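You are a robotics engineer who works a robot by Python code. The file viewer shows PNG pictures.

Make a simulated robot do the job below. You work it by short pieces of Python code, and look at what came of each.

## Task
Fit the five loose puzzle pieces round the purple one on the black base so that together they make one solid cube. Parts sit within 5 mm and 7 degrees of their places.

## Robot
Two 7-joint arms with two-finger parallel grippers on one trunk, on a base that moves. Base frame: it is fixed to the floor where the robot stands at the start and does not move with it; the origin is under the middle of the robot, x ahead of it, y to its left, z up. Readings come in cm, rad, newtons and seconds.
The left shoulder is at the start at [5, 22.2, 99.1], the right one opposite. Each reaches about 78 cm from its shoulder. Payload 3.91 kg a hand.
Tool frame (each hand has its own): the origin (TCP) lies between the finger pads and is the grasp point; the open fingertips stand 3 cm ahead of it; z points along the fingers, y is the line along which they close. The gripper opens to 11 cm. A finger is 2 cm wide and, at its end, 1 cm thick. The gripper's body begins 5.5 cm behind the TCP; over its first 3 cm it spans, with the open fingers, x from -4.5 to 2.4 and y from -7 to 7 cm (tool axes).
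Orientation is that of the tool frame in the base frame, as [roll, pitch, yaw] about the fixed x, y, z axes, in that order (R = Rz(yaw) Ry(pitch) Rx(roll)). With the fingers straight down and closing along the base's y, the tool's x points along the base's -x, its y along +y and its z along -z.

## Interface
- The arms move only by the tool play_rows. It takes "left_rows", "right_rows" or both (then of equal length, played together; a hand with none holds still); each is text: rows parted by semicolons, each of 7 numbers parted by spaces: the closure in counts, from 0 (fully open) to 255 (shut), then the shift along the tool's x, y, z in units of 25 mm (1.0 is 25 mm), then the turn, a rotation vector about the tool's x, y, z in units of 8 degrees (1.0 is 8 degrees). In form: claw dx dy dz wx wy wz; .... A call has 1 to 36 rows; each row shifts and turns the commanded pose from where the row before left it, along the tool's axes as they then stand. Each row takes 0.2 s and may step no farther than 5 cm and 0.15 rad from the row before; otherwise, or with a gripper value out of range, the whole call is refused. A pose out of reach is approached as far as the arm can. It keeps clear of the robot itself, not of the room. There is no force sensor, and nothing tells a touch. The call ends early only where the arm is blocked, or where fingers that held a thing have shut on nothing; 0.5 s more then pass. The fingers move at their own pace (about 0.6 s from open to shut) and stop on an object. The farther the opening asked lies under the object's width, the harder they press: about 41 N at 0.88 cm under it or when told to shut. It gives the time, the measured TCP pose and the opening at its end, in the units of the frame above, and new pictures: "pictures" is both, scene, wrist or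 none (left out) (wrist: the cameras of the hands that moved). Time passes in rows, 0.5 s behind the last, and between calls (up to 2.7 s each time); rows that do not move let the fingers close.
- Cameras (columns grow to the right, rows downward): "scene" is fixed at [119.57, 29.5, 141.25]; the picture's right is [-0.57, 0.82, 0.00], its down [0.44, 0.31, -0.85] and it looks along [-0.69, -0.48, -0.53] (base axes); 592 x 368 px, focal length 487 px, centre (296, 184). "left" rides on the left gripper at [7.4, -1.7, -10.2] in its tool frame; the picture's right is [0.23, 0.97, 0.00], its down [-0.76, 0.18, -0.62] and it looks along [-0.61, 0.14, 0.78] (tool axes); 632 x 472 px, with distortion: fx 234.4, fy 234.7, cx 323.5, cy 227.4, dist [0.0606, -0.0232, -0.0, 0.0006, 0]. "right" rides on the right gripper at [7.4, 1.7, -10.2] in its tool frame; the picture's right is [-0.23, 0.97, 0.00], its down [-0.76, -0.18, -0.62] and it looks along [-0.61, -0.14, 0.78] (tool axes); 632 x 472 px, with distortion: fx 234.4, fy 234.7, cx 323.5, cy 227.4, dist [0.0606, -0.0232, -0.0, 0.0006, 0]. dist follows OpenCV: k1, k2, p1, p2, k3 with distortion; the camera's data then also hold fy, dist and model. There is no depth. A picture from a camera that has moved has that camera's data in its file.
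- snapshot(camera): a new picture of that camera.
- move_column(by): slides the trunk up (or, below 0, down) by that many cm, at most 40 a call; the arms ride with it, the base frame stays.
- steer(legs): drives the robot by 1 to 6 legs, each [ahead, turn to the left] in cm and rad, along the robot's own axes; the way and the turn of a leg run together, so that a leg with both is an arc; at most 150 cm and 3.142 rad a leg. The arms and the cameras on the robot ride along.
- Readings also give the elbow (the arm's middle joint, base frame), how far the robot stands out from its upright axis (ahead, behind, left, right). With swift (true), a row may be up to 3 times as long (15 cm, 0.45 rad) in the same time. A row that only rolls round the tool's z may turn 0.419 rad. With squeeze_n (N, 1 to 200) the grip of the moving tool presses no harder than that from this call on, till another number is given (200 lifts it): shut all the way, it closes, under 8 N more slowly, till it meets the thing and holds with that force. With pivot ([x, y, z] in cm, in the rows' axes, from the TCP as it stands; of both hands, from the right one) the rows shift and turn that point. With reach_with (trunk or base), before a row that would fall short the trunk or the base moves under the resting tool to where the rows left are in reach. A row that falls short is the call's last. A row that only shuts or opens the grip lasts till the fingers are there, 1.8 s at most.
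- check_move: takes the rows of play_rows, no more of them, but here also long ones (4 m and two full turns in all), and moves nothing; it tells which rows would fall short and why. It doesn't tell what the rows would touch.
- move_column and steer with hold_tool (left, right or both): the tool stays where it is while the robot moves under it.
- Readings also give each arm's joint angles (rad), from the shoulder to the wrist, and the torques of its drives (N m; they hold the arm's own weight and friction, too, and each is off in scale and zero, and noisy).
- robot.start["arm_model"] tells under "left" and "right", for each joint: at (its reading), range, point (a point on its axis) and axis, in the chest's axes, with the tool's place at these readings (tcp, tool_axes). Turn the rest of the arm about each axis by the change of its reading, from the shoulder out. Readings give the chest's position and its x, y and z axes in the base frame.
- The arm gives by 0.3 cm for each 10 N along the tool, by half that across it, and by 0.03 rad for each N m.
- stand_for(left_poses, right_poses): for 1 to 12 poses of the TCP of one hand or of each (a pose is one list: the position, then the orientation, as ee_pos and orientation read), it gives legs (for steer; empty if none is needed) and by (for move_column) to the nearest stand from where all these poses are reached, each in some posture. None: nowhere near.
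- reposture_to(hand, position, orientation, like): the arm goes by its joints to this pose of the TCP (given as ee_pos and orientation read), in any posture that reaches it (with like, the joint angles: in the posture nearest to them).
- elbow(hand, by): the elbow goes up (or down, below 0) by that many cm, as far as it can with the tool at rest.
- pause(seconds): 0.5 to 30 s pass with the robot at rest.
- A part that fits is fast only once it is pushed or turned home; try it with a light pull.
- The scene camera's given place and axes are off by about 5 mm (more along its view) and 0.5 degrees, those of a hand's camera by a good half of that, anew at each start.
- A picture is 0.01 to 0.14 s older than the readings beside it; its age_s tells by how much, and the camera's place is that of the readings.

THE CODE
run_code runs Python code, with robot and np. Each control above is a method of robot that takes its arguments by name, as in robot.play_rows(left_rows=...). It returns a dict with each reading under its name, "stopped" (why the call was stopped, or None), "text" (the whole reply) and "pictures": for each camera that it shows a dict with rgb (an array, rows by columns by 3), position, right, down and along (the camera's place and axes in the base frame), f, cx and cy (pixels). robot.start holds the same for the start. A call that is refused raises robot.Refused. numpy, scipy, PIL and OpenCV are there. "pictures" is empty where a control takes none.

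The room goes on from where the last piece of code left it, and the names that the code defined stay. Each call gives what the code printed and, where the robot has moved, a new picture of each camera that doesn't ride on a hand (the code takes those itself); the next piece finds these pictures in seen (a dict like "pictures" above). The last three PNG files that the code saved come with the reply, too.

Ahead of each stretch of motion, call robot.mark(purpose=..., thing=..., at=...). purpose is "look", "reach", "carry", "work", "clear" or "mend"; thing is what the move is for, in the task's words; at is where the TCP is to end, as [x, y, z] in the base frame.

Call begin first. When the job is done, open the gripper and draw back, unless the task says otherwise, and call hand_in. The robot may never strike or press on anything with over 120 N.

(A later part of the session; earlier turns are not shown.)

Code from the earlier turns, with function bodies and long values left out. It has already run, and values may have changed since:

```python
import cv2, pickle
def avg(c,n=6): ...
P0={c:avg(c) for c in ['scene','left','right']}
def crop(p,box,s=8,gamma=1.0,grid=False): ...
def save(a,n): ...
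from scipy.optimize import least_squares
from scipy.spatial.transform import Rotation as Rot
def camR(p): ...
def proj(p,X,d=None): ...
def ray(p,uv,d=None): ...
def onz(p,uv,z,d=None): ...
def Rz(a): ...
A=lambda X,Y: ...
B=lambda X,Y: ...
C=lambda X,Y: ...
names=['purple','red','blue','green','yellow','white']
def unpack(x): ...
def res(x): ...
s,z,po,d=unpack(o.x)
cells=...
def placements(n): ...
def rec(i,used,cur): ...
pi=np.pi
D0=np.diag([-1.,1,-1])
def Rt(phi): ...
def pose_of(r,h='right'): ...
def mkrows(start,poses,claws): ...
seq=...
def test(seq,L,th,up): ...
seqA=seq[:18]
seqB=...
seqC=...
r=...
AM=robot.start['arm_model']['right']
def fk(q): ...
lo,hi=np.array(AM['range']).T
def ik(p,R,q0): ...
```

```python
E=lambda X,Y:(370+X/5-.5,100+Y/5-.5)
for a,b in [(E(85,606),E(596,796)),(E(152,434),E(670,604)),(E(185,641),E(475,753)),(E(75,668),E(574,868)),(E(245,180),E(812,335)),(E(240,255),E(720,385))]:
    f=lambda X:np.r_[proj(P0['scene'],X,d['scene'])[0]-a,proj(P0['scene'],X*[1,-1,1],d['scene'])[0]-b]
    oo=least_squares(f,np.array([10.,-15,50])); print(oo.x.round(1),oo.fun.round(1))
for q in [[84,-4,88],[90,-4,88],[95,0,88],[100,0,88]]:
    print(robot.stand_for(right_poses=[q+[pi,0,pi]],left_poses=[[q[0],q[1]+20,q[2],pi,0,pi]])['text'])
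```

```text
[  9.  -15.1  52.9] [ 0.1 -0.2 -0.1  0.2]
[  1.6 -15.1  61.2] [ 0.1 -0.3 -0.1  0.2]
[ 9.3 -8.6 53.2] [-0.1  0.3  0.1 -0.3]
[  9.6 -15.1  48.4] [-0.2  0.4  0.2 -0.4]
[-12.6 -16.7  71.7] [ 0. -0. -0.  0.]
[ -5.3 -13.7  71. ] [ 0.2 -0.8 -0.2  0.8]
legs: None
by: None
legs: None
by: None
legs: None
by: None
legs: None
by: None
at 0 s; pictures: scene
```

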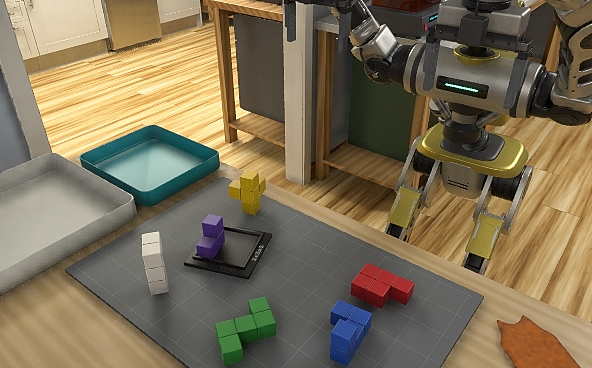

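```python
for x in [70,74,76,78,80,82]:
    print(x,robot.stand_for(right_poses=[[x,-22,88,pi,0,pi]],left_poses=[[x,22,88,pi,0,pi]])['text'].replace('\n',' '))
eu=lambda ph:list(Rot.from_matrix(Rt(ph)).as_euler('xyz'))
W=[(65,8.4,87,0),(71,-16.5,88,-73),(59.6,-23.7,93,-78),(59.6,-23.7,102,-78),(77,9,87,-85),(84.5,-23,93,-129),(84.5,-23,102,-129),(69.5,-22,104,-253),(84.6,-4.3,87,-126),(84.6,-4.3,99,-126),(71.6,-19,105,-163)]
print(robot.stand_for(right_poses=[list(w[:3])+eu(w[3]) for w in W])['text'])
```

```text
70 legs: [[15.0, 0.0]] by: 10.0
74 legs: [[15.0, 0.0]] by: 10.0
76 legs: None by: None
78 legs: None by: None
80 legs: None by: None
82 legs: None by: None
legs: [[0.0, -0.464], [16.77, 0.0], [0.0, 1.511]]
by: 10.0
at 0 s; pictures: scene
```

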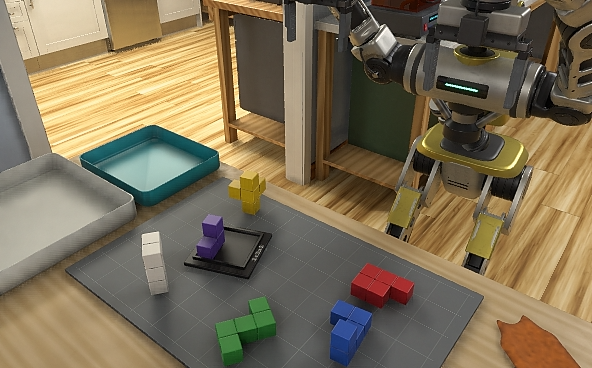

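```python
robot.mark(purpose='reach',thing='red puzzle piece',at=[65,8.4,87.5])
r=robot.steer(legs=[[9.5,0],[6.1,0.8]]); print(r['text'])
if not r['stopped']:
    r=robot.move_column(by=9,hold_tool='right'); print(r['text'])
last=r
def snap(c='right',n=4): return avg(c,n)
def big(p,n,s=2,gamma=1.0): save(crop(p,(0,0,p['rgb'].shape[1],p['rgb'].shape[0]),s,gamma),n)
V={}
V['a']=snap(); big(V['a'],'a.png')
```

```text
clock: 3.4
left_ee_pos: [41.21, 44.8, 115.33]
left_orientation: [3.141, 0.004, -2.346]
left_finger_gap: 10.99
left_joint angles: [2.41, 0.042, -2.164, 0.585, -0.686, 2.011, -2.655]
left_joint torques: [11.92, 0.42, 1.85, -3.34, -0.12, 0.08, 0.05]
left_elbow: [17.42, 35.76, 120.63]
right_ee_pos: [57.66, 13.25, 114.5]
right_orientation: [-3.141, -0.001, -2.347]
right_finger_gap: 11.02
right_joint angles: [-0.356, 2.559, 0.901, 1.398, -0.677, 1.895, -2.522]
right_joint torques: [12.47, 2.92, 3.18, -2.41, 0.03, 0.01, 0.0]
right_elbow: [52.03, -13.1, 122.94]
trunk travel left (down, up): [-23.3, 24.9]
robot x, y, heading: [14.99, 1.92, 0.794]
stands out: [53.4, 29.3, 29.3, 44.8]
chest position: [14.97, 2.35, 99.12]
chest axes: [[0.7008, 0.7134, 0.0], [-0.7134, 0.7008, -0.0001], [-0.0001, 0.0001, 1.0]]
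clock: 5.5
left_ee_pos: [41.2, 44.99, 124.33]
left_orientation: [3.141, 0.006, -2.346]
left_finger_gap: 10.99
left_joint angles: [2.41, 0.042, -2.162, 0.583, -0.686, 2.011, -2.655]
left_joint torques: [11.65, 0.12, 1.96, -3.66, -0.12, 0.2, 0.02]
left_elbow: [17.41, 36.1, 129.61]
right_ee_pos: [57.53, 13.28, 114.28]
right_orientation: [-3.141, -0.001, -2.347]
right_finger_gap: 11.02
right_joint angles: [-0.391, 2.435, 0.838, 1.716, -0.757, 1.66, -2.426]
right_joint torques: [12.41, 3.86, 4.25, -2.67, 0.09, 0.2, -0.05]
right_elbow: [54.41, -15.31, 129.58]
trunk travel left (down, up): [-32.3, 15.9]
robot x, y, heading: [15.0, 1.93, 0.794]
stands out: [53.4, 29.3, 29.3, 47.9]
chest position: [15.07, 2.3, 108.13]
chest axes: [[0.7005, 0.7137, 0.0], [-0.7137, 0.7005, 0.0], [0.0, 0.0, 1.0]]
at 5 s; pictures: scene, a.png
```

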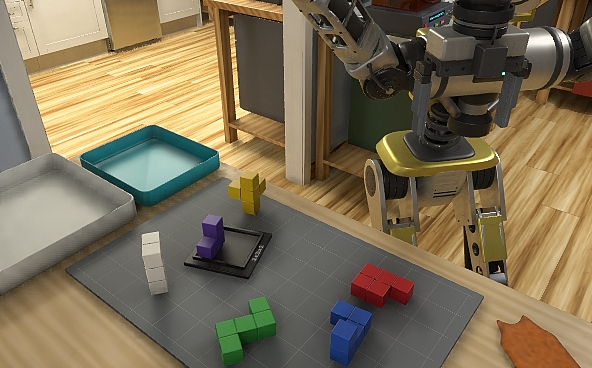

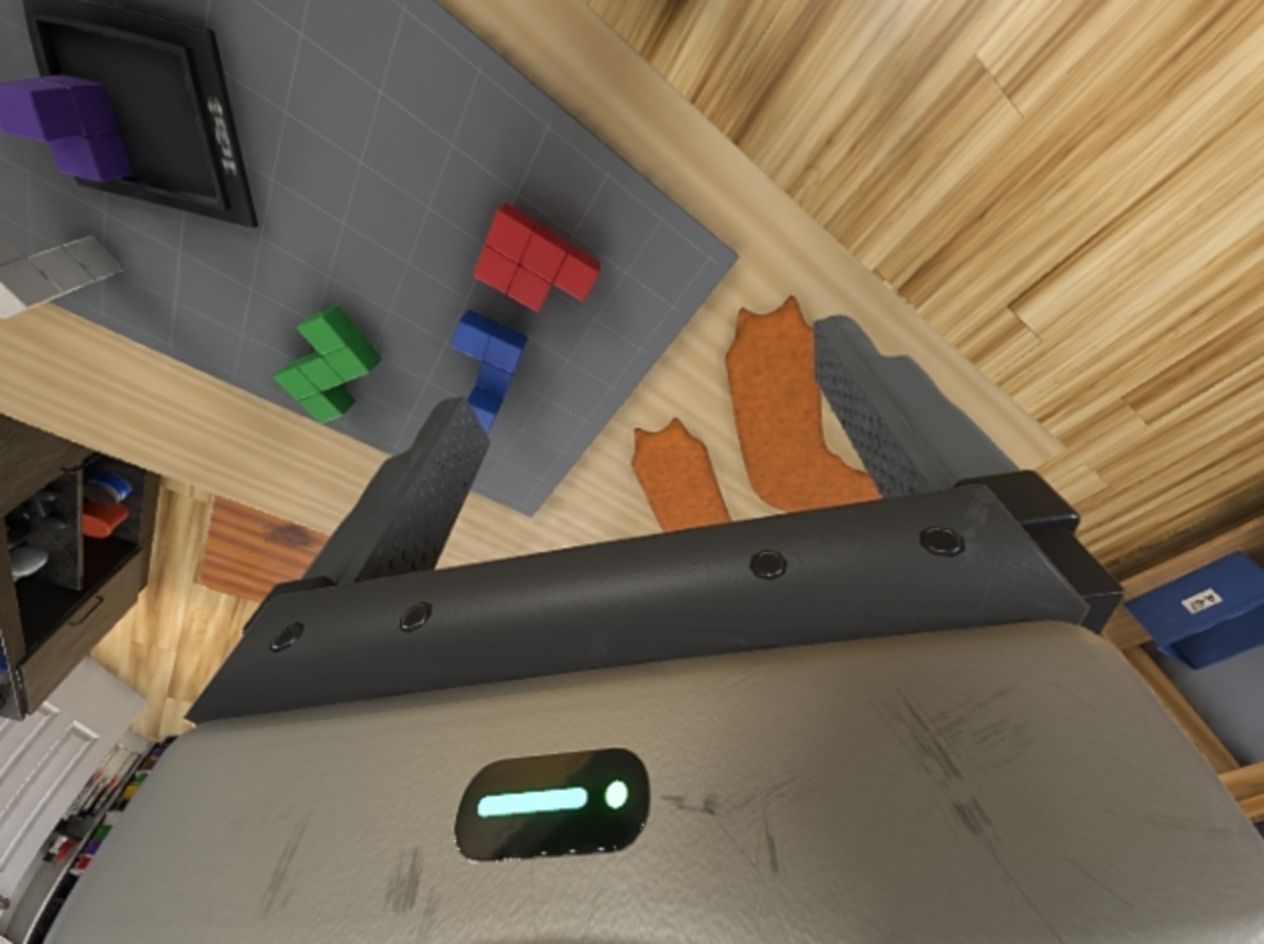

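```python
def phi_of(R): return np.degrees(np.arctan2(-R[1,0],-R[0,0]))
def prof(u,a=0.3):
    u=np.clip(u,0,1); v=1/(1-a)
    return np.where(u<a,v*u*u/(2*a),np.where(u>1-a,1-v*(1-u)**2/(2*a),v*(u-a/2)))
ST={'p':pose_of(last)[0],'phi':phi_of(pose_of(last)[1]),'claw':0}
def cnt(gap): return float(np.clip(255*(1-gap/11.0),0,255))
def plan(segs,claw=None,claw_at=0):
    # segs: (pos,phi,rows,overlap with the one before)
    p0,f0=ST['p'].copy(),ST['phi']; t=0; parts=[]; pp,ff=p0,f0
    for pos,ph,n,ov in segs:
        t0=t-ov; t=t0+n; pos=np.array(pos,float); parts.append((t0,n,pos-pp,ph-ff)); pp,ff=pos,ph
    T=max(a+b for a,b,_,_ in parts); out=[]
    for k in range(1,T+1):
        out.append((p0+sum(prof((k-a)/n)*dp for a,n,dp,_ in parts),f0+sum(prof((k-a)/n)*df for a,n,_,df in parts)))
    cl=[ST['claw'] if (claw is None or k<claw_at) else claw for k in range(T)]
    return out,cl
def rows_of(out,cl): return mkrows((ST['p'],Rt(ST['phi'])),[(p,Rt(f)) for p,f in out],cl)
def report(r):
    p,R=pose_of(r); tilt=np.degrees(Rot.from_matrix(R@Rt(ST['phi']).T).as_rotvec())
    print('t',r['clock'],'stopped',r['stopped'],'pos',p,'err',(p-ST['p']).round(2),'roterr',tilt.round(2),'gap',r['right_finger_gap'],'q',r['right_joint angles'],'tau',r['right_joint torques'],'chest',r['chest position'])
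def go(segs,claw=None,claw_at=0,dry=False,**kw):
    global last
    out,cl=plan(segs,claw,claw_at); rows=rows_of(out,cl)
    c=robot.check_move(right_rows=rows)['text']
    if dry or 'every row' not in c:
        print(c)
        for (p,f),k in zip(out,cl): print(p.round(2),round(float(f),1),round(k))
        if not dry: raise RuntimeError('not in reach')
        return
    last=robot.play_rows(right_rows=rows,**kw)
    ST.update(p=out[-1][0],phi=float(out[-1][1]),claw=cl[-1]); report(last)
    if last['stopped']: print(last['text']); raise RuntimeError('stopped')
robot.mark(purpose='reach',thing='red puzzle piece',at=[65,8.4,87.5])
go([((65,8.35,95),0.4,9,0)])
V['b']=snap(); V['b']['r']=last; big(V['b'],'a.png')
print({k:v for k,v in V['b'].items() if k not in('rgb','r')})
```

```text
t 7.6 stopped None pos [64.98  8.27 95.25] err [-0.02 -0.08  0.25] roterr [0.03 0.11 0.03] gap 11.02 q [-0.511, 2.229, 0.414, 1.953, -1.089, 1.206, -1.763] tau [13.23, 4.8, 4.67, -1.64, -0.03, 0.1, -0.05] chest [15.07, 2.3, 108.13]
{'position': array([ 57.66,   9.96, 105.44]), 'right': array([ 2.196e-01,  9.755e-01, -7.000e-04]), 'down': array([ 0.7638, -0.1715,  0.6223]), 'along': array([ 0.607 , -0.1372, -0.7828]), 'f': 234.4, 'cx': 323.5, 'cy': 227.4, 'fy': 234.7, 'dist': array([ 0.0606, -0.0232, -0.    ,  0.0006,  0.    ]), 'model': 'radial', 'age_s': 0.096}
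at 8 s; pictures: scene, a.png
```

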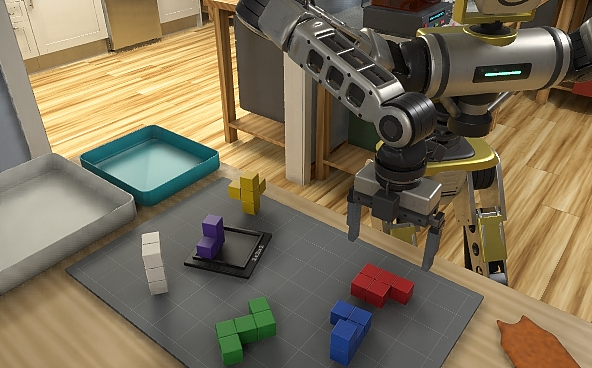

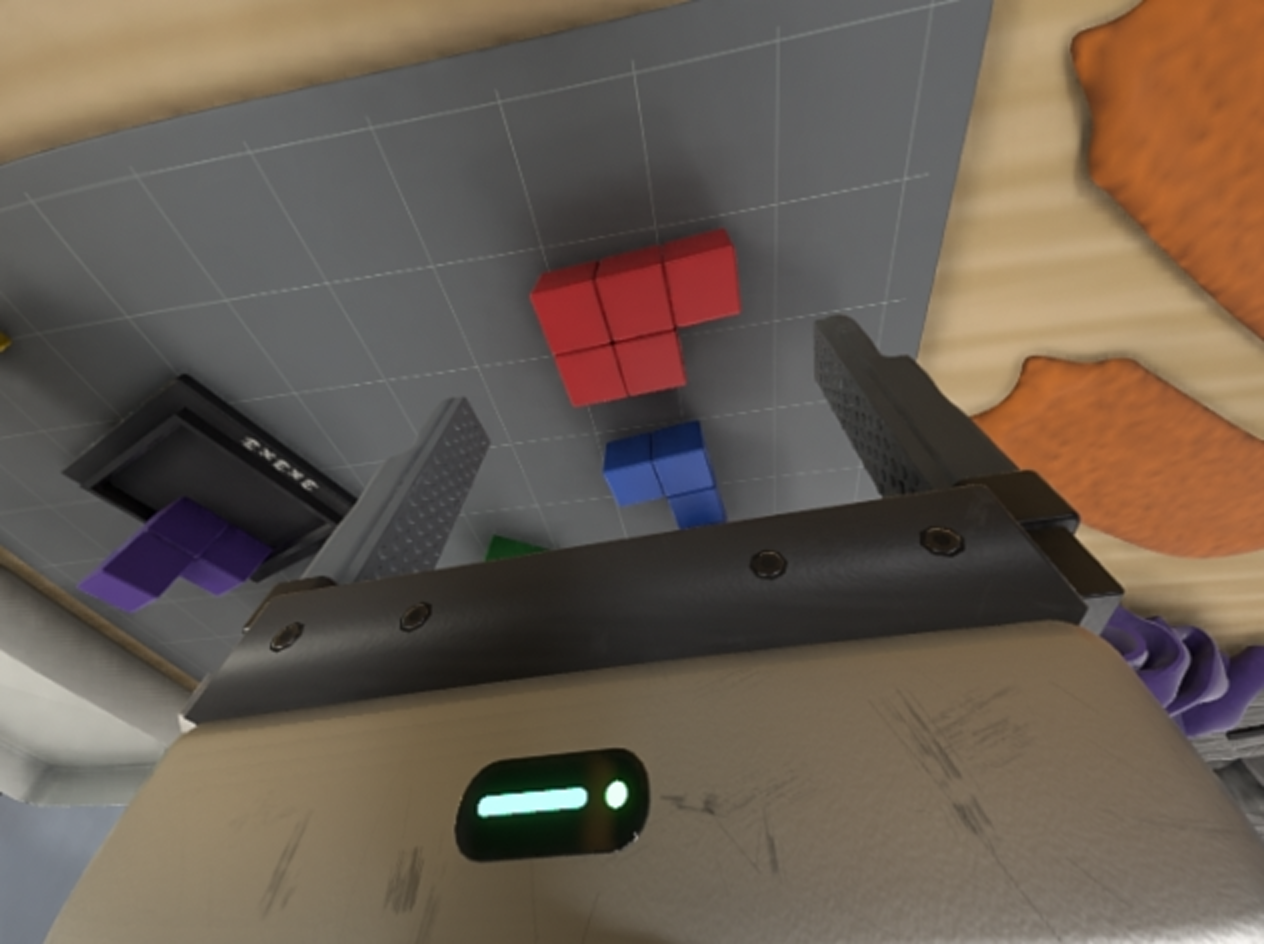

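```python
from scipy.ndimage import map_coordinates, gaussian_filter1d
def edges_of(cs):
    S=set(cs); out=[]; I=np.eye(3,dtype=int)
    for c in cs:
        c=np.array(c)
        for ax in range(3):
            a,b=[k for k in range(3) if k!=ax]
            for sa in(-1,1):
                for sb in(-1,1):
                    n1,n2=I[a]*sa,I[b]*sb
                    o1,o2,o3=tuple(c+n1) in S,tuple(c+n2) in S,tuple(c+n1+n2) in S
                    for t in(-.3,-.1,.1,.3):
                        m=c+.5+.5*(n1+n2)+t*I[ax]
                        if not(o1 or o2 or o3): out.append(np.r_[m,I[ax],n1,n2,0])
                        elif o1 and not o2 and not o3 and sa==1: out.append(np.r_[m,I[ax],n2,0*n2,1])
                        elif o2 and not o1 and not o3 and sb==1: out.append(np.r_[m,I[ax],n1,0*n1,1])
    return np.array(out,float)
ED={n:edges_of(cells[n]) for n in names}
# nominal right camera in the tool frame
rr=robot.start; pt,Rtool=pose_of(rr); Rct=Rtool.T@camR(P0['right']); tct=Rtool.T@(P0['right']['position']-pt)
pt,Rtool=pose_of(last); Rct2=Rtool.T@camR(V['b']); tct2=Rtool.T@(V['b']['position']-pt); print(tct,tct2,np.degrees(Rot.from_matrix(Rct.T@Rct2).as_rotvec()))
def tool_of(p):
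    R=camR(p)@Rct.T; return p['position']-R@tct,R
for uv in [(388.5,102.5),(327.5,112.5),(271,122.5),(218,132.5),(454,91)]: print(onz(V['b'],uv,z))
print(onz(V['a'],(368,128),z),onz(V['a'],(265.5,257.5),z),onz(P0['right'],(273.5,201),z))
save(crop(V['b'],(250,100,390,270),7,0.7,True),'a.png')
save(crop(V['b'],(20,170,200,320),7,0.55,True),'b.png')
save(crop(V['a'],(0,0,150,170),7,0.55,True),'c.png')
```

```text
[  7.19865021   1.76787058 -10.30003247] [  7.32732292   1.75155914 -10.17432943] [-0.17453446 -0.09238267 -0.1336003 ]
[62.91284831 14.23494477 83.8843504 ]
[62.51056015  9.23684183 83.8843504 ]
[62.22187843  4.33202588 83.8843504 ]
[62.02947732 -0.49908914 83.8843504 ]
[63.29740572 19.25693011 83.8843504 ]
[57.11992065 21.74916561 83.8843504 ] [94.52279227 19.7609285  83.8843504 ] [ 53.22192245 -36.67974637  83.8843504 ]
at 8 s; pictures: a.png, b.png, c.png
```

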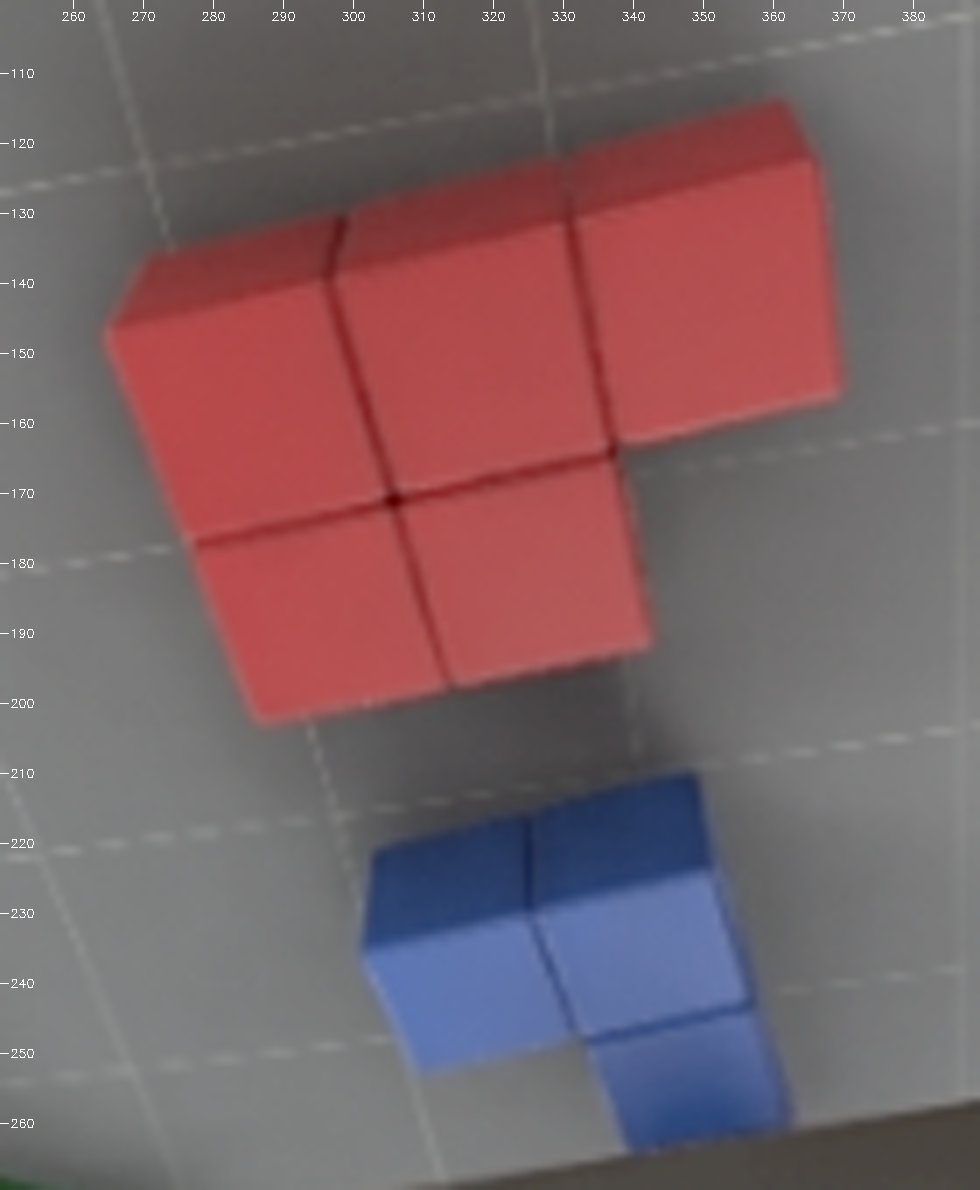

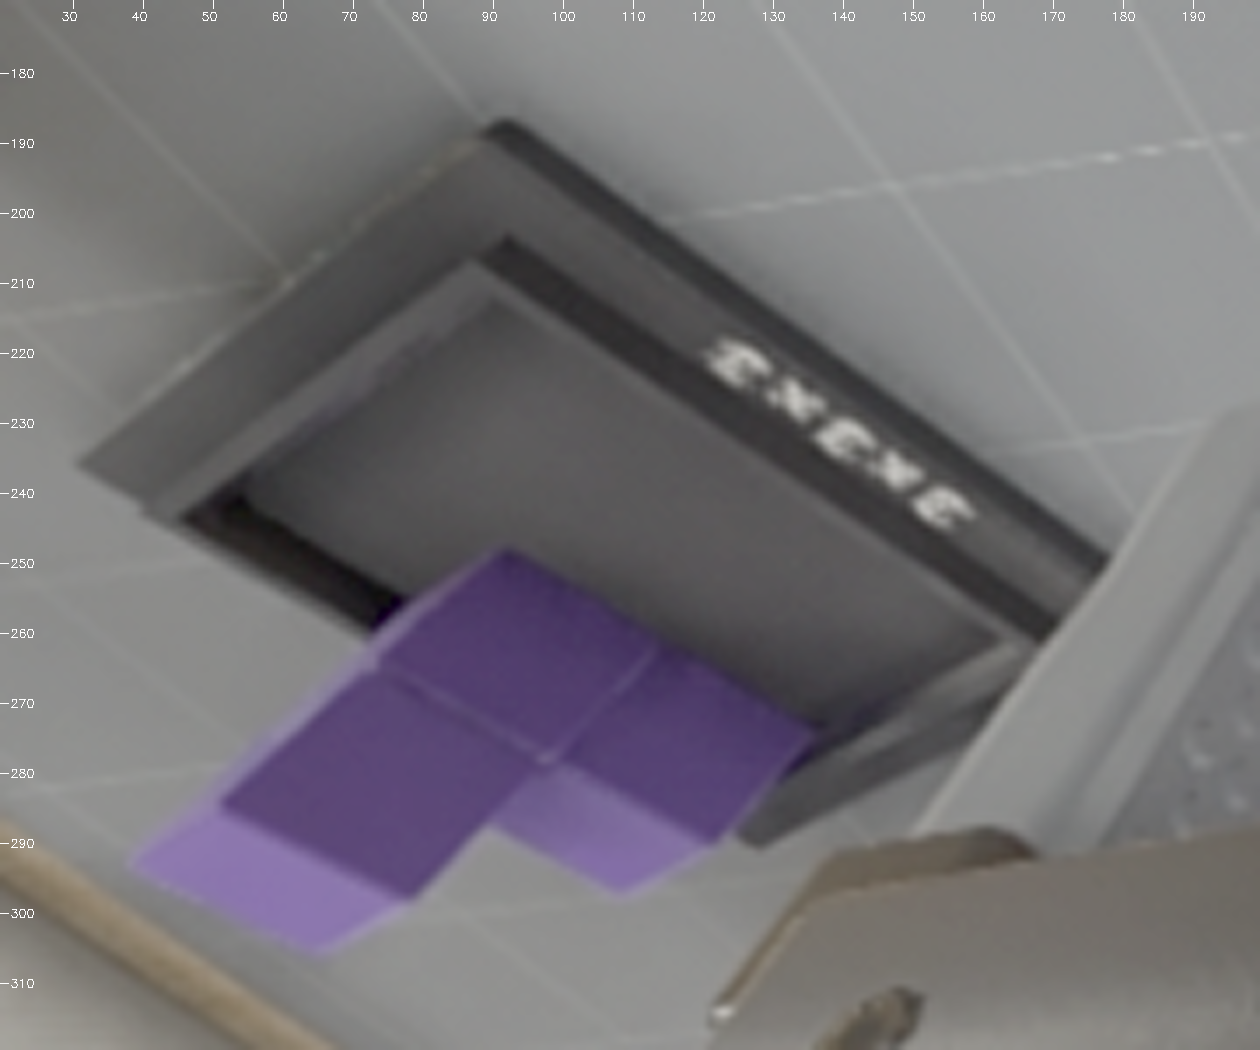

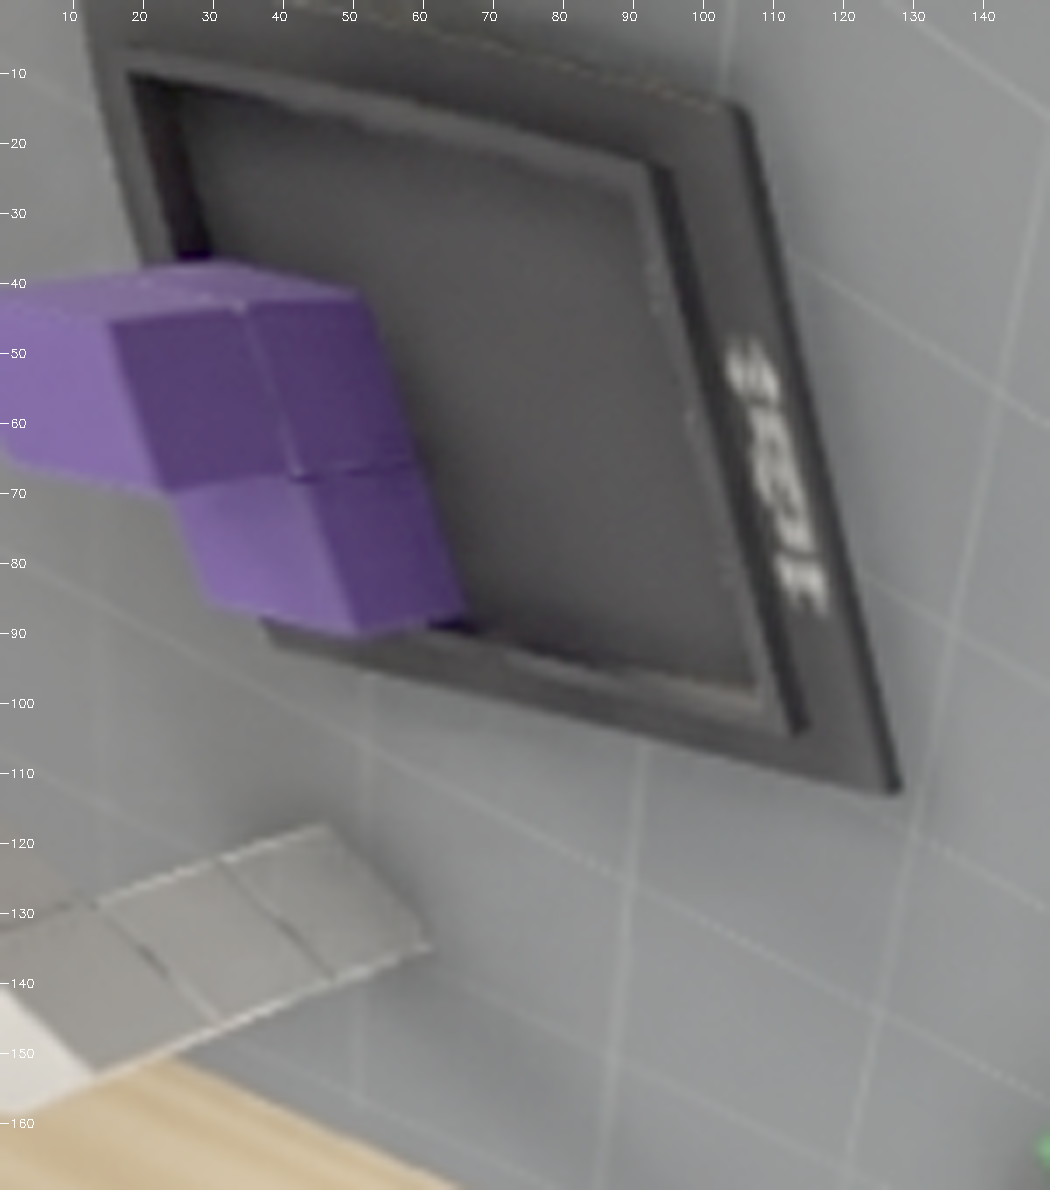

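```python
tct=np.array([7.4,1.7,-10.2]); Rct=Rot.from_matrix([Rct,Rct2]).mean().as_matrix()
X={'s':np.array([2.74]),'e':np.array([0.02]),'zt':np.array([83.88]),'hb':np.array([0.6]),'mat':np.array([62.6,9.24,-0.066,5.0]),
   'cam_scene':d['scene'].copy(),'cam_left':d['left'].copy(),'cam_right':np.zeros(6)}
PR={'s':(2.74,.2),'e':(0.03,.05),'zt':(83.9,2),'hb':(.6,.5),'mat':(X['mat'].copy(),np.array([2,2,.1,.002])),
    'cam_scene':(0,np.array([.4,.4,.7,.007,.007,.007])),'cam_left':(0,np.array([.2,.2,.3,.004,.004,.004])),'cam_right':(0,np.array([.2,.2,.3,.004,.004,.004]))}
for n in names:
    X[n+'@0']=np.array(po[n]); PR[n+'@0']=(np.array(po[n]),np.array([3,3,.3]))
VW={}
def addview(k,p,cam,objs,gap=11.):
    VW[k]=dict(p=p,cam=cam,objs=list(objs),gap=gap,img=p['rgb'].astype(float),m=None)
    X['v_'+k]=np.zeros(6); PR['v_'+k]=(0,np.array([.07]*3+[.0015]*3) if cam!='scene' else np.array([1e-3]*3+[1e-5]*3))
def campose(k,X):
    v=VW[k]; dd=X['cam_'+v['cam']]+X['v_'+k]; R=camR(v['p']); return v['p']['position']+R@dd[:3],R@Rot.from_rotvec(dd[3:]).as_matrix(),dd
def toolpose(k,X):
    v=VW[k]; dd=X['v_'+k]; R=camR(v['p']); t=v['p']['position']+R@dd[:3]; R=R@Rot.from_rotvec(dd[3:]).as_matrix()@Rct.T; return t-R@tct,R
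def objpose(o,X,k=None):
    n,st=o.split('@'); x=X[o]
    if st=='0': return np.array([x[0],x[1],X['zt'][0]+(X['hb'][0] if n=='purple' else 0)]),Rz(x[2])
    R=Rot.from_euler('xyz',x[3:]).as_matrix()
    if st[0]=='h':
        t,T=toolpose(k,X); T=T@D0; return t+T@x[:3],T@R
    t,T=objpose('purple@0',X); return t+T@x[:3],T@R
def hit(o,dv,lo_,hi_,tmax):
    with np.errstate(divide='ignore',invalid='ignore'):
        a=(lo_-o)/dv; b=(hi_-o)/dv
    t0=np.minimum(a,b).max(1); t1=np.maximum(a,b).min(1); return (t0<t1)&(t0<tmax)&(t1>0)
def visible(k,W,own=None):
    v=VW[k]; c,Rc,dd=campose(k,X); s=X['s'][0]; ok=((W-c)@Rc[:,2])>0.42*np.linalg.norm(W-c,axis=1); L=np.linalg.norm(W-c,axis=1)
    for o in v['objs']:
        t,R=objpose(o,X,k); m=-0.1 if o==own else (0.35 if own is None else 0.12)
        for ce in cells[o.split('@')[0]]:
            ce=np.array(ce)*s; ok&=~hit((c-t)@R,(W-c)@R,ce-m,ce+s+m,1-0.05/L)
    uv=proj(v['p'],W,dd); H,Wd=v['img'].shape[:2]
    ok&=(uv[:,0]>5)&(uv[:,0]<Wd-6)&(uv[:,1]>5)&(uv[:,1]<H-6)
    if v['cam']!='scene':
        u=uv[:,0] if v['cam']=='right' else 646-uv[:,0]
        ok&=uv[:,1]<(290-(u-180)*0.155-6)-(v['cam']=='left')*5
        if v['cam']=='right': t,T=toolpose(k,X)
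        else: t,T=pose_of(robot.start,'left')
        g=v['gap']/2
        for sg in(-1,1):
            for y0,y1,z0,z1,xw in[(g-.2,g+1.3,-6,3.25,1.25),(g-.2,g+2.1,-6,0.5,1.5),(g-.6,g+2.6,-6,-4.3,2.0)]:
                ok&=~hit((c-t)@T,(W-c)@T,np.array([-xw,min(sg*y0,sg*y1),z0]),np.array([xw,max(sg*y0,sg*y1),z1]),3)
    elif 'tool' in v:
        t,T=v['tool']
        g=v['gap']/2
        for lo_,hi_ in [((-6,-9,-40),(10,9,-4.5)),((-1.6,g-.4,-6),(1.6,g+2.3,3.4)),((-1.6,-g-2.3,-6),(1.6,-g+.4,3.4))]:
            ok&=~hit((c-t)@T,(W-c)@T,np.array(lo_),np.array(hi_),3)
    return ok
G=np.array([[i,j+f,0,1] for i in range(0,7) for j in range(-9,2) for f in(.3,.7)]+[[i+f,j,1,0] for i in range(-1,6) for j in range(-8,3) for f in(.3,.7)],float)
def world(o,F,X,k):
    if o=='mat':
        m=X['mat']; R=Rz(m[2]); return np.c_[F[:,:2]*m[3],0*F[:,0]]@R.T+[m[0],m[1],X['zt'][0]],np.c_[F[:,2:],0*F[:,0]]@R.T
    t,R=objpose(o,X,k); return (F[:,:3]*X['s'][0]-X['e'][0]*(F[:,6:9]+F[:,9:12]))@R.T+t,F[:,3:6]@R.T
def measure(k,w=3.):
    v=VW[k]; c,Rc,dd=campose(k,X); M=[]
    for o in ['mat']+v['objs']:
        F=G if o=='mat' else ED[o.split('@')[0]]
        W,Tn=world(o,F,X,k); ok=visible(k,W,None if o=='mat' else o)
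        L=np.linalg.norm(W-c,axis=1)
        if o!='mat':
            R=objpose(o,X,k)[1]; vd=((c-W)/L[:,None])@R; sc=X['s'][0]*v['p']['f']/L
            a=(vd*F[:,6:9]).sum(1)*sc; b=(vd*F[:,9:12]).sum(1)*sc
            ok&=np.where(F[:,12]==0,((a*b<0)&((np.maximum(a,b)>3)|(np.maximum(a,b)<0.3)))|((a>4)&(b>4)),False)
        F,W,Tn=F[ok],W[ok],Tn[ok]
        if not len(F): continue
        uv=proj(v['p'],W,dd); tg=proj(v['p'],W+.05*Tn,dd)-uv; ln=np.linalg.norm(tg,axis=1)/.05; tg/=np.linalg.norm(tg,axis=1)[:,None]; nm=np.c_[-tg[:,1],tg[:,0]]
        ss=np.arange(-w-3,w+3.01,.25); tt=np.linspace(-1,1,9)[None,:]*(ln*(0.8 if o=='mat' else 0.27))[:,None]
        Pp=uv[:,None,None,:]+ss[None,:,None,None]*nm[:,None,None,:]+tt[:,None,:,None]*tg[:,None,None,:]
        I=np.stack([map_coordinates(v['img'][...,ch],[Pp[...,1],Pp[...,0]],order=1,mode='nearest').mean(2) for ch in range(3)],-1)
        if o=='mat':
            g=gaussian_filter1d(I.mean(-1),2,axis=1); S=g-np.maximum(np.roll(g,8,1),np.roll(g,-8,1))*0-(np.roll(g,8,1)+np.roll(g,-8,1))/2; th=1.5
            good=(np.ptp(I,axis=2).max(1)<22)&(np.abs(g[:,0]-g[:,-1])<14)&(np.ptp(g,axis=1)<45)
        else:
            Ig=np.sqrt(I+4)*16; gr=gaussian_filter1d(Ig,2,axis=1,order=1)*4; lum=gr.mean(-1,keepdims=True)
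            gr=gaussian_filter1d(I,2,axis=1,order=1)*4; lum=gr.mean(-1,keepdims=True)
            S=np.sqrt(3*lum[...,0]**2*0.5+2*((gr-lum)**2).sum(-1)); th=6; good=ln>2
        j=S[:,12:-12].argmax(1)+12; ii=np.arange(len(j)); a,b,cc=S[ii,j-1],S[ii,j],S[ii,j+1]
        good&=(b>th)&(b>=a)&(b>=cc); off=ss[j]+.25*.5*(a-cc)/np.minimum(a-2*b+cc,-1e-9)
        if good.any(): M.append((o,F[good],(uv+off[:,None]*nm)[good],nm[good]))
    v['m']=M
def vres(k,X):
    v=VW[k]; dd=X['cam_'+v['cam']]+X['v_'+k]
    W=np.vstack([world(o,F,X,k)[0] for o,F,_,_ in v['m']])
    return ((proj(v['p'],W,dd)-np.vstack([m[2] for m in v['m']]))*np.vstack([m[3] for m in v['m']])).sum(1)
def solve(views,free=None,it=3,c=0.5):
    global COV
    rel={k:list(dict.fromkeys(['s','e','zt','hb','mat','purple@0','cam_'+VW[k]['cam'],'v_'+k]+VW[k]['objs'])) for k in views}
    keys=[q for q in X if any(q in r for r in rel.values()) and (free is None or q in free)]
    ix={}; n=0
    for q in keys: ix[q]=np.arange(n,n+len(X[q])); n+=len(X[q])
    for _ in range(it):
        H=np.zeros((n,n)); g=np.zeros(n)
        for q in keys:
            m,sd=PR[q]; H[ix[q],ix[q]]+=1/np.square(sd); g[ix[q]]+=(X[q]-m)/np.square(sd)
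        for k in views:
            r=vres(k,X); J=[]; I=[]
            for q in rel[k]:
                if q not in ix: continue
                for i in range(len(X[q])):
                    X[q][i]+=1e-5; J.append((vres(k,X)-r)/1e-5); X[q][i]-=1e-5; I.append(ix[q][i])
            J=np.array(J).T; wt=1/(1+(r/c)**2)/0.5**2
            H[np.ix_(I,I)]+=J.T@(J*wt[:,None]); g[I]+=J.T@(wt*r)
        dx=-np.linalg.solve(H,g)
        for q in keys: X[q]=X[q]+dx[ix[q]]
    sd=np.sqrt(np.diag(np.linalg.inv(H))); COV={q:sd[ix[q]] for q in keys}
def fit(views,free=None,ws=(6,4,2.5,1.5)):
    for w in ws:
        for k in views: measure(k,w)
        solve(views,free,3,max(0.4,w/3))
def stats(views):
    for k in views:
        r=vres(k,X); print(k,'n',len(r),'med',np.median(abs(r)).round(2),'rms',r.std().round(2),'dv',X['v_'+k][:3].round(3),np.degrees(X['v_'+k][3:]).round(2),{m[0]:len(m[1]) for m in VW[k]['m']})
def overlay(k,box=None,sc=2,gamma=.7):
    v=VW[k]; box=box or (0,0,v['img'].shape[1],v['img'].shape[0]); im=crop(v['p'],box,sc,gamma); dd=campose(k,X)[2]
    for o in ['mat']+v['objs']:
        F=G if o=='mat' else ED[o.split('@')[0]]; W,_=world(o,F,X,k); W=W[visible(k,W,None if o=='mat' else o)]
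        if len(W):
            for u in proj(v['p'],W,dd): cv2.circle(im,tuple(((u-box[:2]+.5)*sc).astype(int).tolist()),1,(0,255,255),-1)
    return im
np.set_printoptions(suppress=True,linewidth=160,precision=4)
CUR={n:n+'@0' for n in names}
addview('s0',P0['scene'],'scene',CUR.values()); addview('l0',P0['left'],'left',CUR.values()); addview('r0',P0['right'],'right',CUR.values())
addview('a',V['a'],'right',CUR.values()); addview('b',V['b'],'right',CUR.values())
fit(list(VW),ws=(6,5,4,2.5,1.5,1.5)); stats(VW)
for q in X:
    if q[:2]!='v_': print(q,X[q],COV[q])
save(overlay('a'),'a.png'); save(overlay('b'),'b.png'); save(overlay('s0',(100,150,480,368),4),'c.png')
```

```text
s0 n 531 med 0.12 rms 0.27 dv [-0. -0.  0.] [-0. -0.  0.] {'mat': 163, 'purple@0': 57, 'red@0': 67, 'blue@0': 76, 'green@0': 53, 'yellow@0': 83, 'white@0': 32}
l0 n 264 med 0.13 rms 0.21 dv [ 0.01  -0.007  0.018] [ 0.02 -0.   -0.01] {'mat': 96, 'purple@0': 14, 'red@0': 64, 'blue@0': 35, 'green@0': 14, 'yellow@0': 41}
r0 n 116 med 0.12 rms 0.23 dv [-0.022  0.014  0.025] [-0.01 -0.06  0.  ] {'mat': 50, 'purple@0': 4, 'red@0': 15, 'yellow@0': 47}
a n 351 med 0.12 rms 0.25 dv [-0.002 -0.065  0.014] [ 0.02  0.04 -0.01] {'mat': 147, 'purple@0': 34, 'red@0': 58, 'blue@0': 32, 'green@0': 52, 'white@0': 28}
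b n 207 med 0.13 rms 0.22 dv [ 0.054  0.048 -0.056] [ 0.02 -0.    0.01] {'mat': 88, 'purple@0': 26, 'red@0': 56, 'blue@0': 31, 'green@0': 6}
s [2.7976] [0.0054]
e [0.0551] [0.0049]
zt [83.9326] [0.1715]
hb [0.7934] [0.018]
mat [62.3511  9.5017 -0.0579  5.0002] [0.1025 0.1045 0.002  0.002 ]
cam_scene [-0.2392 -0.3679  0.3396 -0.0113 -0.0001  0.0044] [0.1844 0.1731 0.1351 0.0009 0.0019 0.0013]
cam_left [ 0.0789 -0.0568  0.3287  0.0029 -0.0005 -0.0013] [0.1183 0.134  0.1669 0.0019 0.0021 0.002 ]
cam_right [ 0.242  -0.0289 -0.3018  0.0043 -0.0033  0.0002] [0.0975 0.1233 0.1589 0.0012 0.0014 0.0017]
purple@0 [ 68.7047 -24.2682   0.3181] [0.1242 0.1145 0.007 ]
red@0 [63.0297  4.0116  0.0083] [0.1029 0.1045 0.003 ]
blue@0 [72.764   4.2614  0.0773] [0.1041 0.1123 0.0036]
green@0 [ 85.275  -10.204    0.9366] [0.113  0.1253 0.004 ]
yellow@0 [ 58.5166 -25.2536   0.2059] [0.1214 0.1049 0.0061]
white@0 [ 85.148  -24.2534   0.8956] [0.1257 0.1272 0.01  ]
at 8 s; pictures: a.png, b.png, c.png
```

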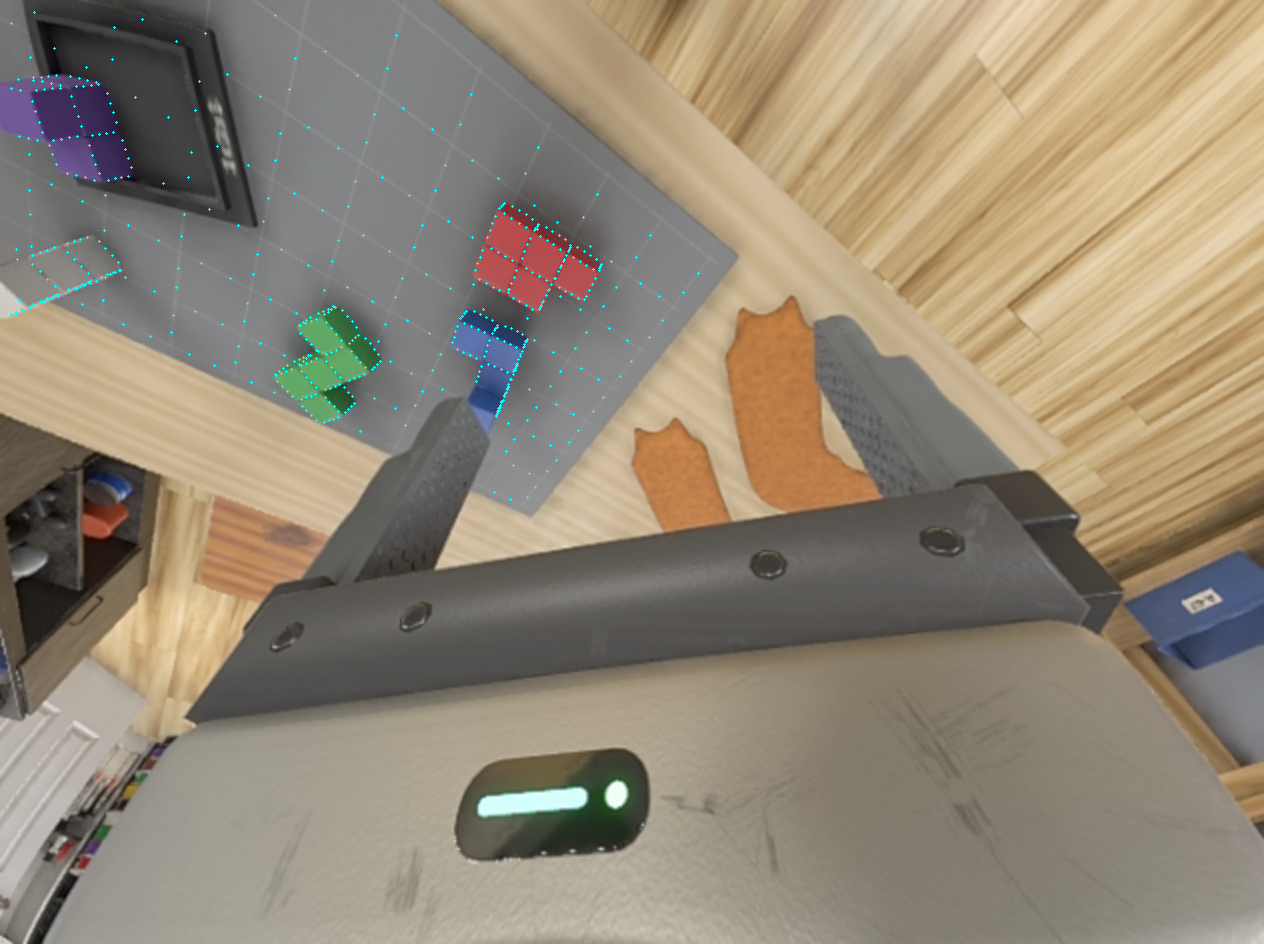

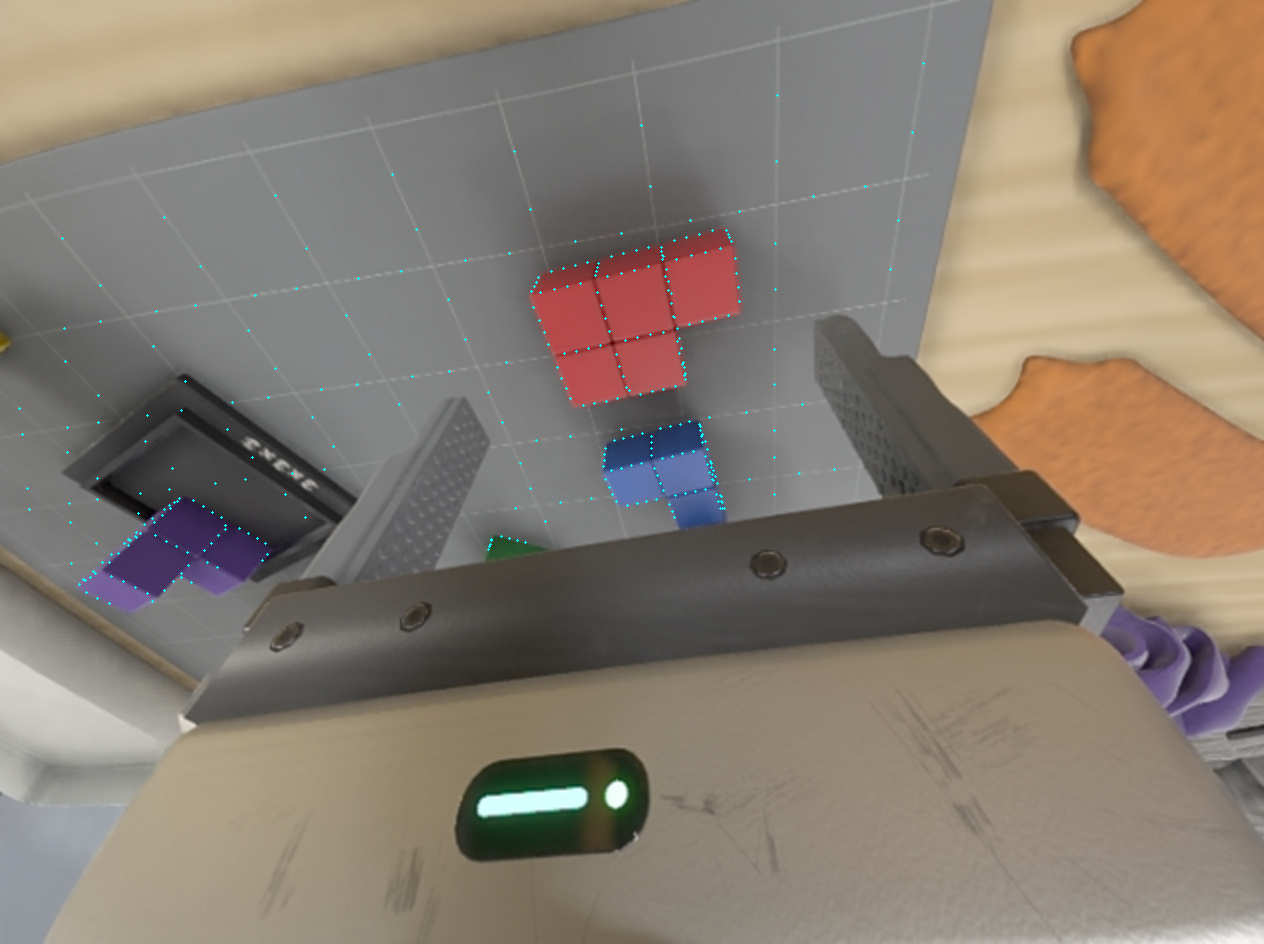

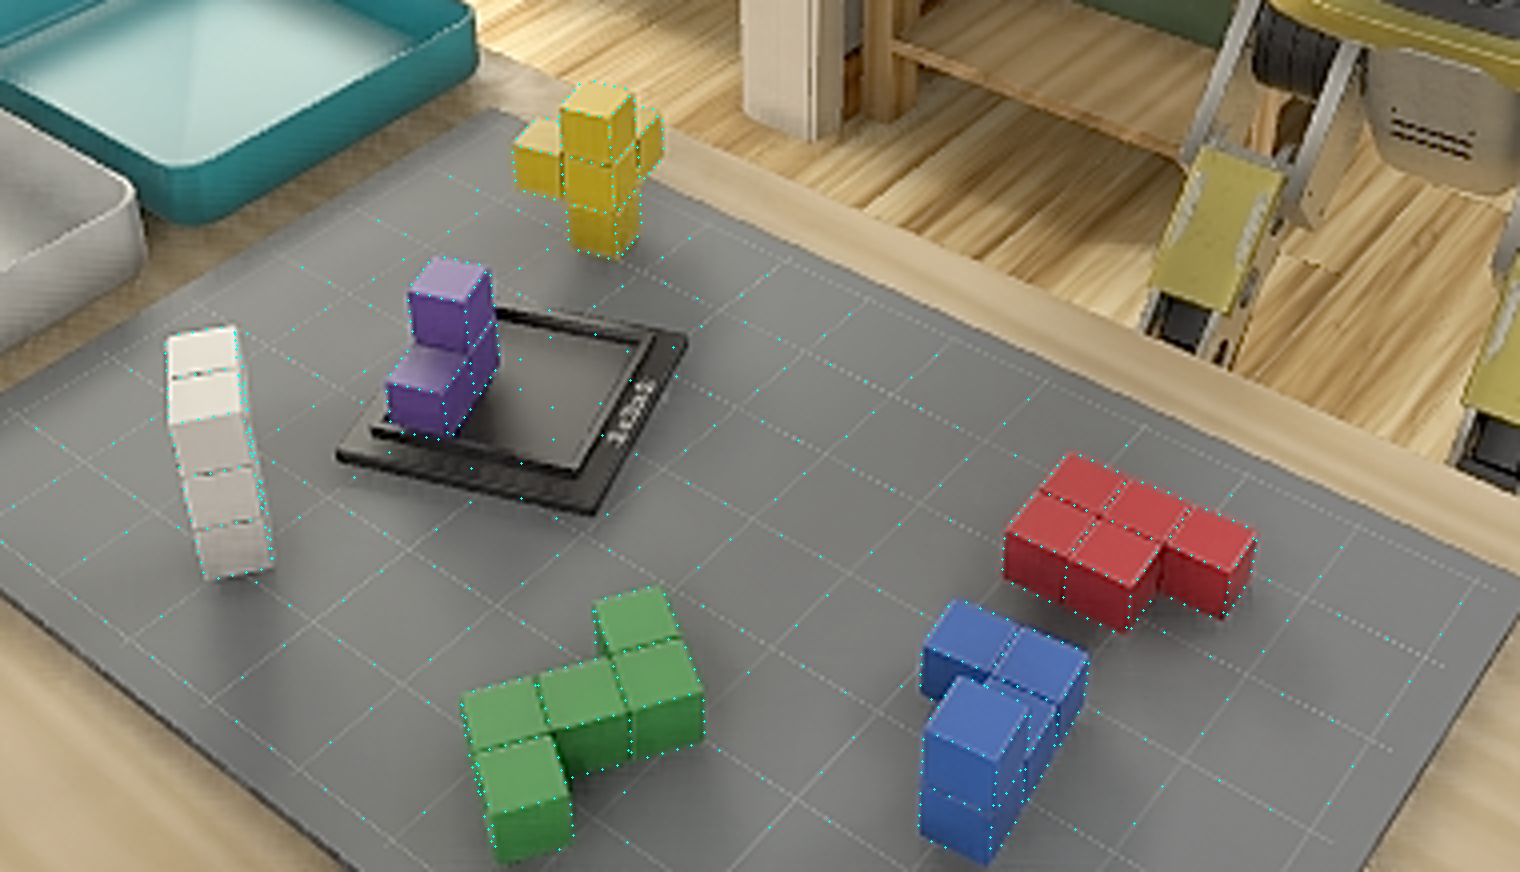

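```python
Bb=lambda X_,Y_:(20+X_/7-.5,170+Y_/7-.5)
Ba=lambda X_,Y_:(X_/7-.5,Y_/7-.5)
# (view, sx, sy, ring, level, uv): rings 0 plate,1 rim outer,2 rim inner; levels 0 table,1 plate top,2 rim top
bo=[('b',-1,1,0,0,Bb(510,118)),('b',-1,1,0,1,Bb(482,133)),('b',-1,-1,0,1,Bb(74,463)),('b',-1,1,1,1,Bb(510,234)),('b',-1,1,1,2,Bb(473,259)),('b',-1,-1,2,2,Bb(182,518)),('b',-1,-1,2,1,Bb(232,490)),('b',1,-1,1,2,Bb(735,838)),
('a',-1,1,0,0,Ba(747,110)),('a',1,1,0,0,Ba(903,790)),('a',1,1,0,1,Ba(888,795)),('a',-1,1,1,1,Ba(670,168)),('a',-1,1,1,2,Ba(647,162)),('a',1,1,1,1,Ba(810,728)),('a',1,1,1,2,Ba(792,735)),('a',-1,-1,2,2,Ba(127,72)),
('s0',1,-1,0,1,A(431,818)),('s0',1,-1,0,0,A(434,842)),('s0',1,1,0,0,A(949,955)),('s0',-1,1,0,1,A(1138,589)),('s0',1,-1,1,2,A(498,771)),('s0',1,-1,1,1,A(502,794)),('s0',1,1,1,1,A(917,880)),('s0',1,1,1,2,A(914,857)),('s0',-1,1,1,2,A(1068,582)),('s0',-1,1,2,2,A(1042,595))]
bo.pop(7)
def f(x):
    r=[]
    for k,sx,sy,ri,lv,uv in bo:
        W=Rz(x[2])@np.array([sx*x[3+ri],sy*x[3+ri],0])+[x[0],x[1],X['zt'][0]+[0,x[6],x[7]][lv]]
        r+=list(proj(VW[k]['p'],W,campose(k,X)[2])[0]-uv)
    return np.array(r)
oo=least_squares(f,[71.4,-19,.31,6.3,4.8,4.4,.7,1.4],loss='soft_l1',f_scale=.5); print(oo.x,oo.fun.round(1)); base0=oo.x
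t,T=objpose('purple@0',X); print(t+T@np.array([4.2,4.2,0]))
t,T=toolpose('b',X)
for y in(-5.5,5.5):
    for x in(1,-1): print(x,y,proj(V['b'],t+T@np.array([x,y,3]),campose('b',X)[2]),proj(V['b'],t+T@np.array([x,y,3])))
save(np.hstack([crop(V['b'],(190,185,260,255),10,0.7,True),crop(V['b'],(395,145,465,215),10,0.7,True)]),'a.png')
```

```text
[ 71.401  -18.9971   0.3116   5.9009   4.7783   4.3518   0.694    1.4375] [ 0.3 -0.4 -1.1  0.9 -0.2  0.   0.2 -0.4 -0.2  0.   0.3  0.1 -1.1 -0.2  0.3 -0.2  0.2 -0.2 -0.6  0.1  0.4 -0.4 -0.6  0.4  0.3 -0.2 -0.5 -0.1  0.5  0.3  0.1
  0.4  0.2  0.5 -0.4  0.3 -0.6  0.   0.1  0.1  0.1  0.5 -0.4  0.7 -0.3  0.3  0.2  0.3  0.4 -0.3]
[ 71.3805 -18.9653  84.7261]
1 -5.5 [[235.6086 197.0301]] [[237.1943 195.3874]]
-1 -5.5 [[248.5679 220.7786]] [[250.3087 219.7422]]
1 5.5 [[407.0774 160.0528]] [[413.7849 157.4066]]
-1 5.5 [[407.344  189.3775]] [[413.3611 187.6388]]
at 8 s; pictures: a.png
```

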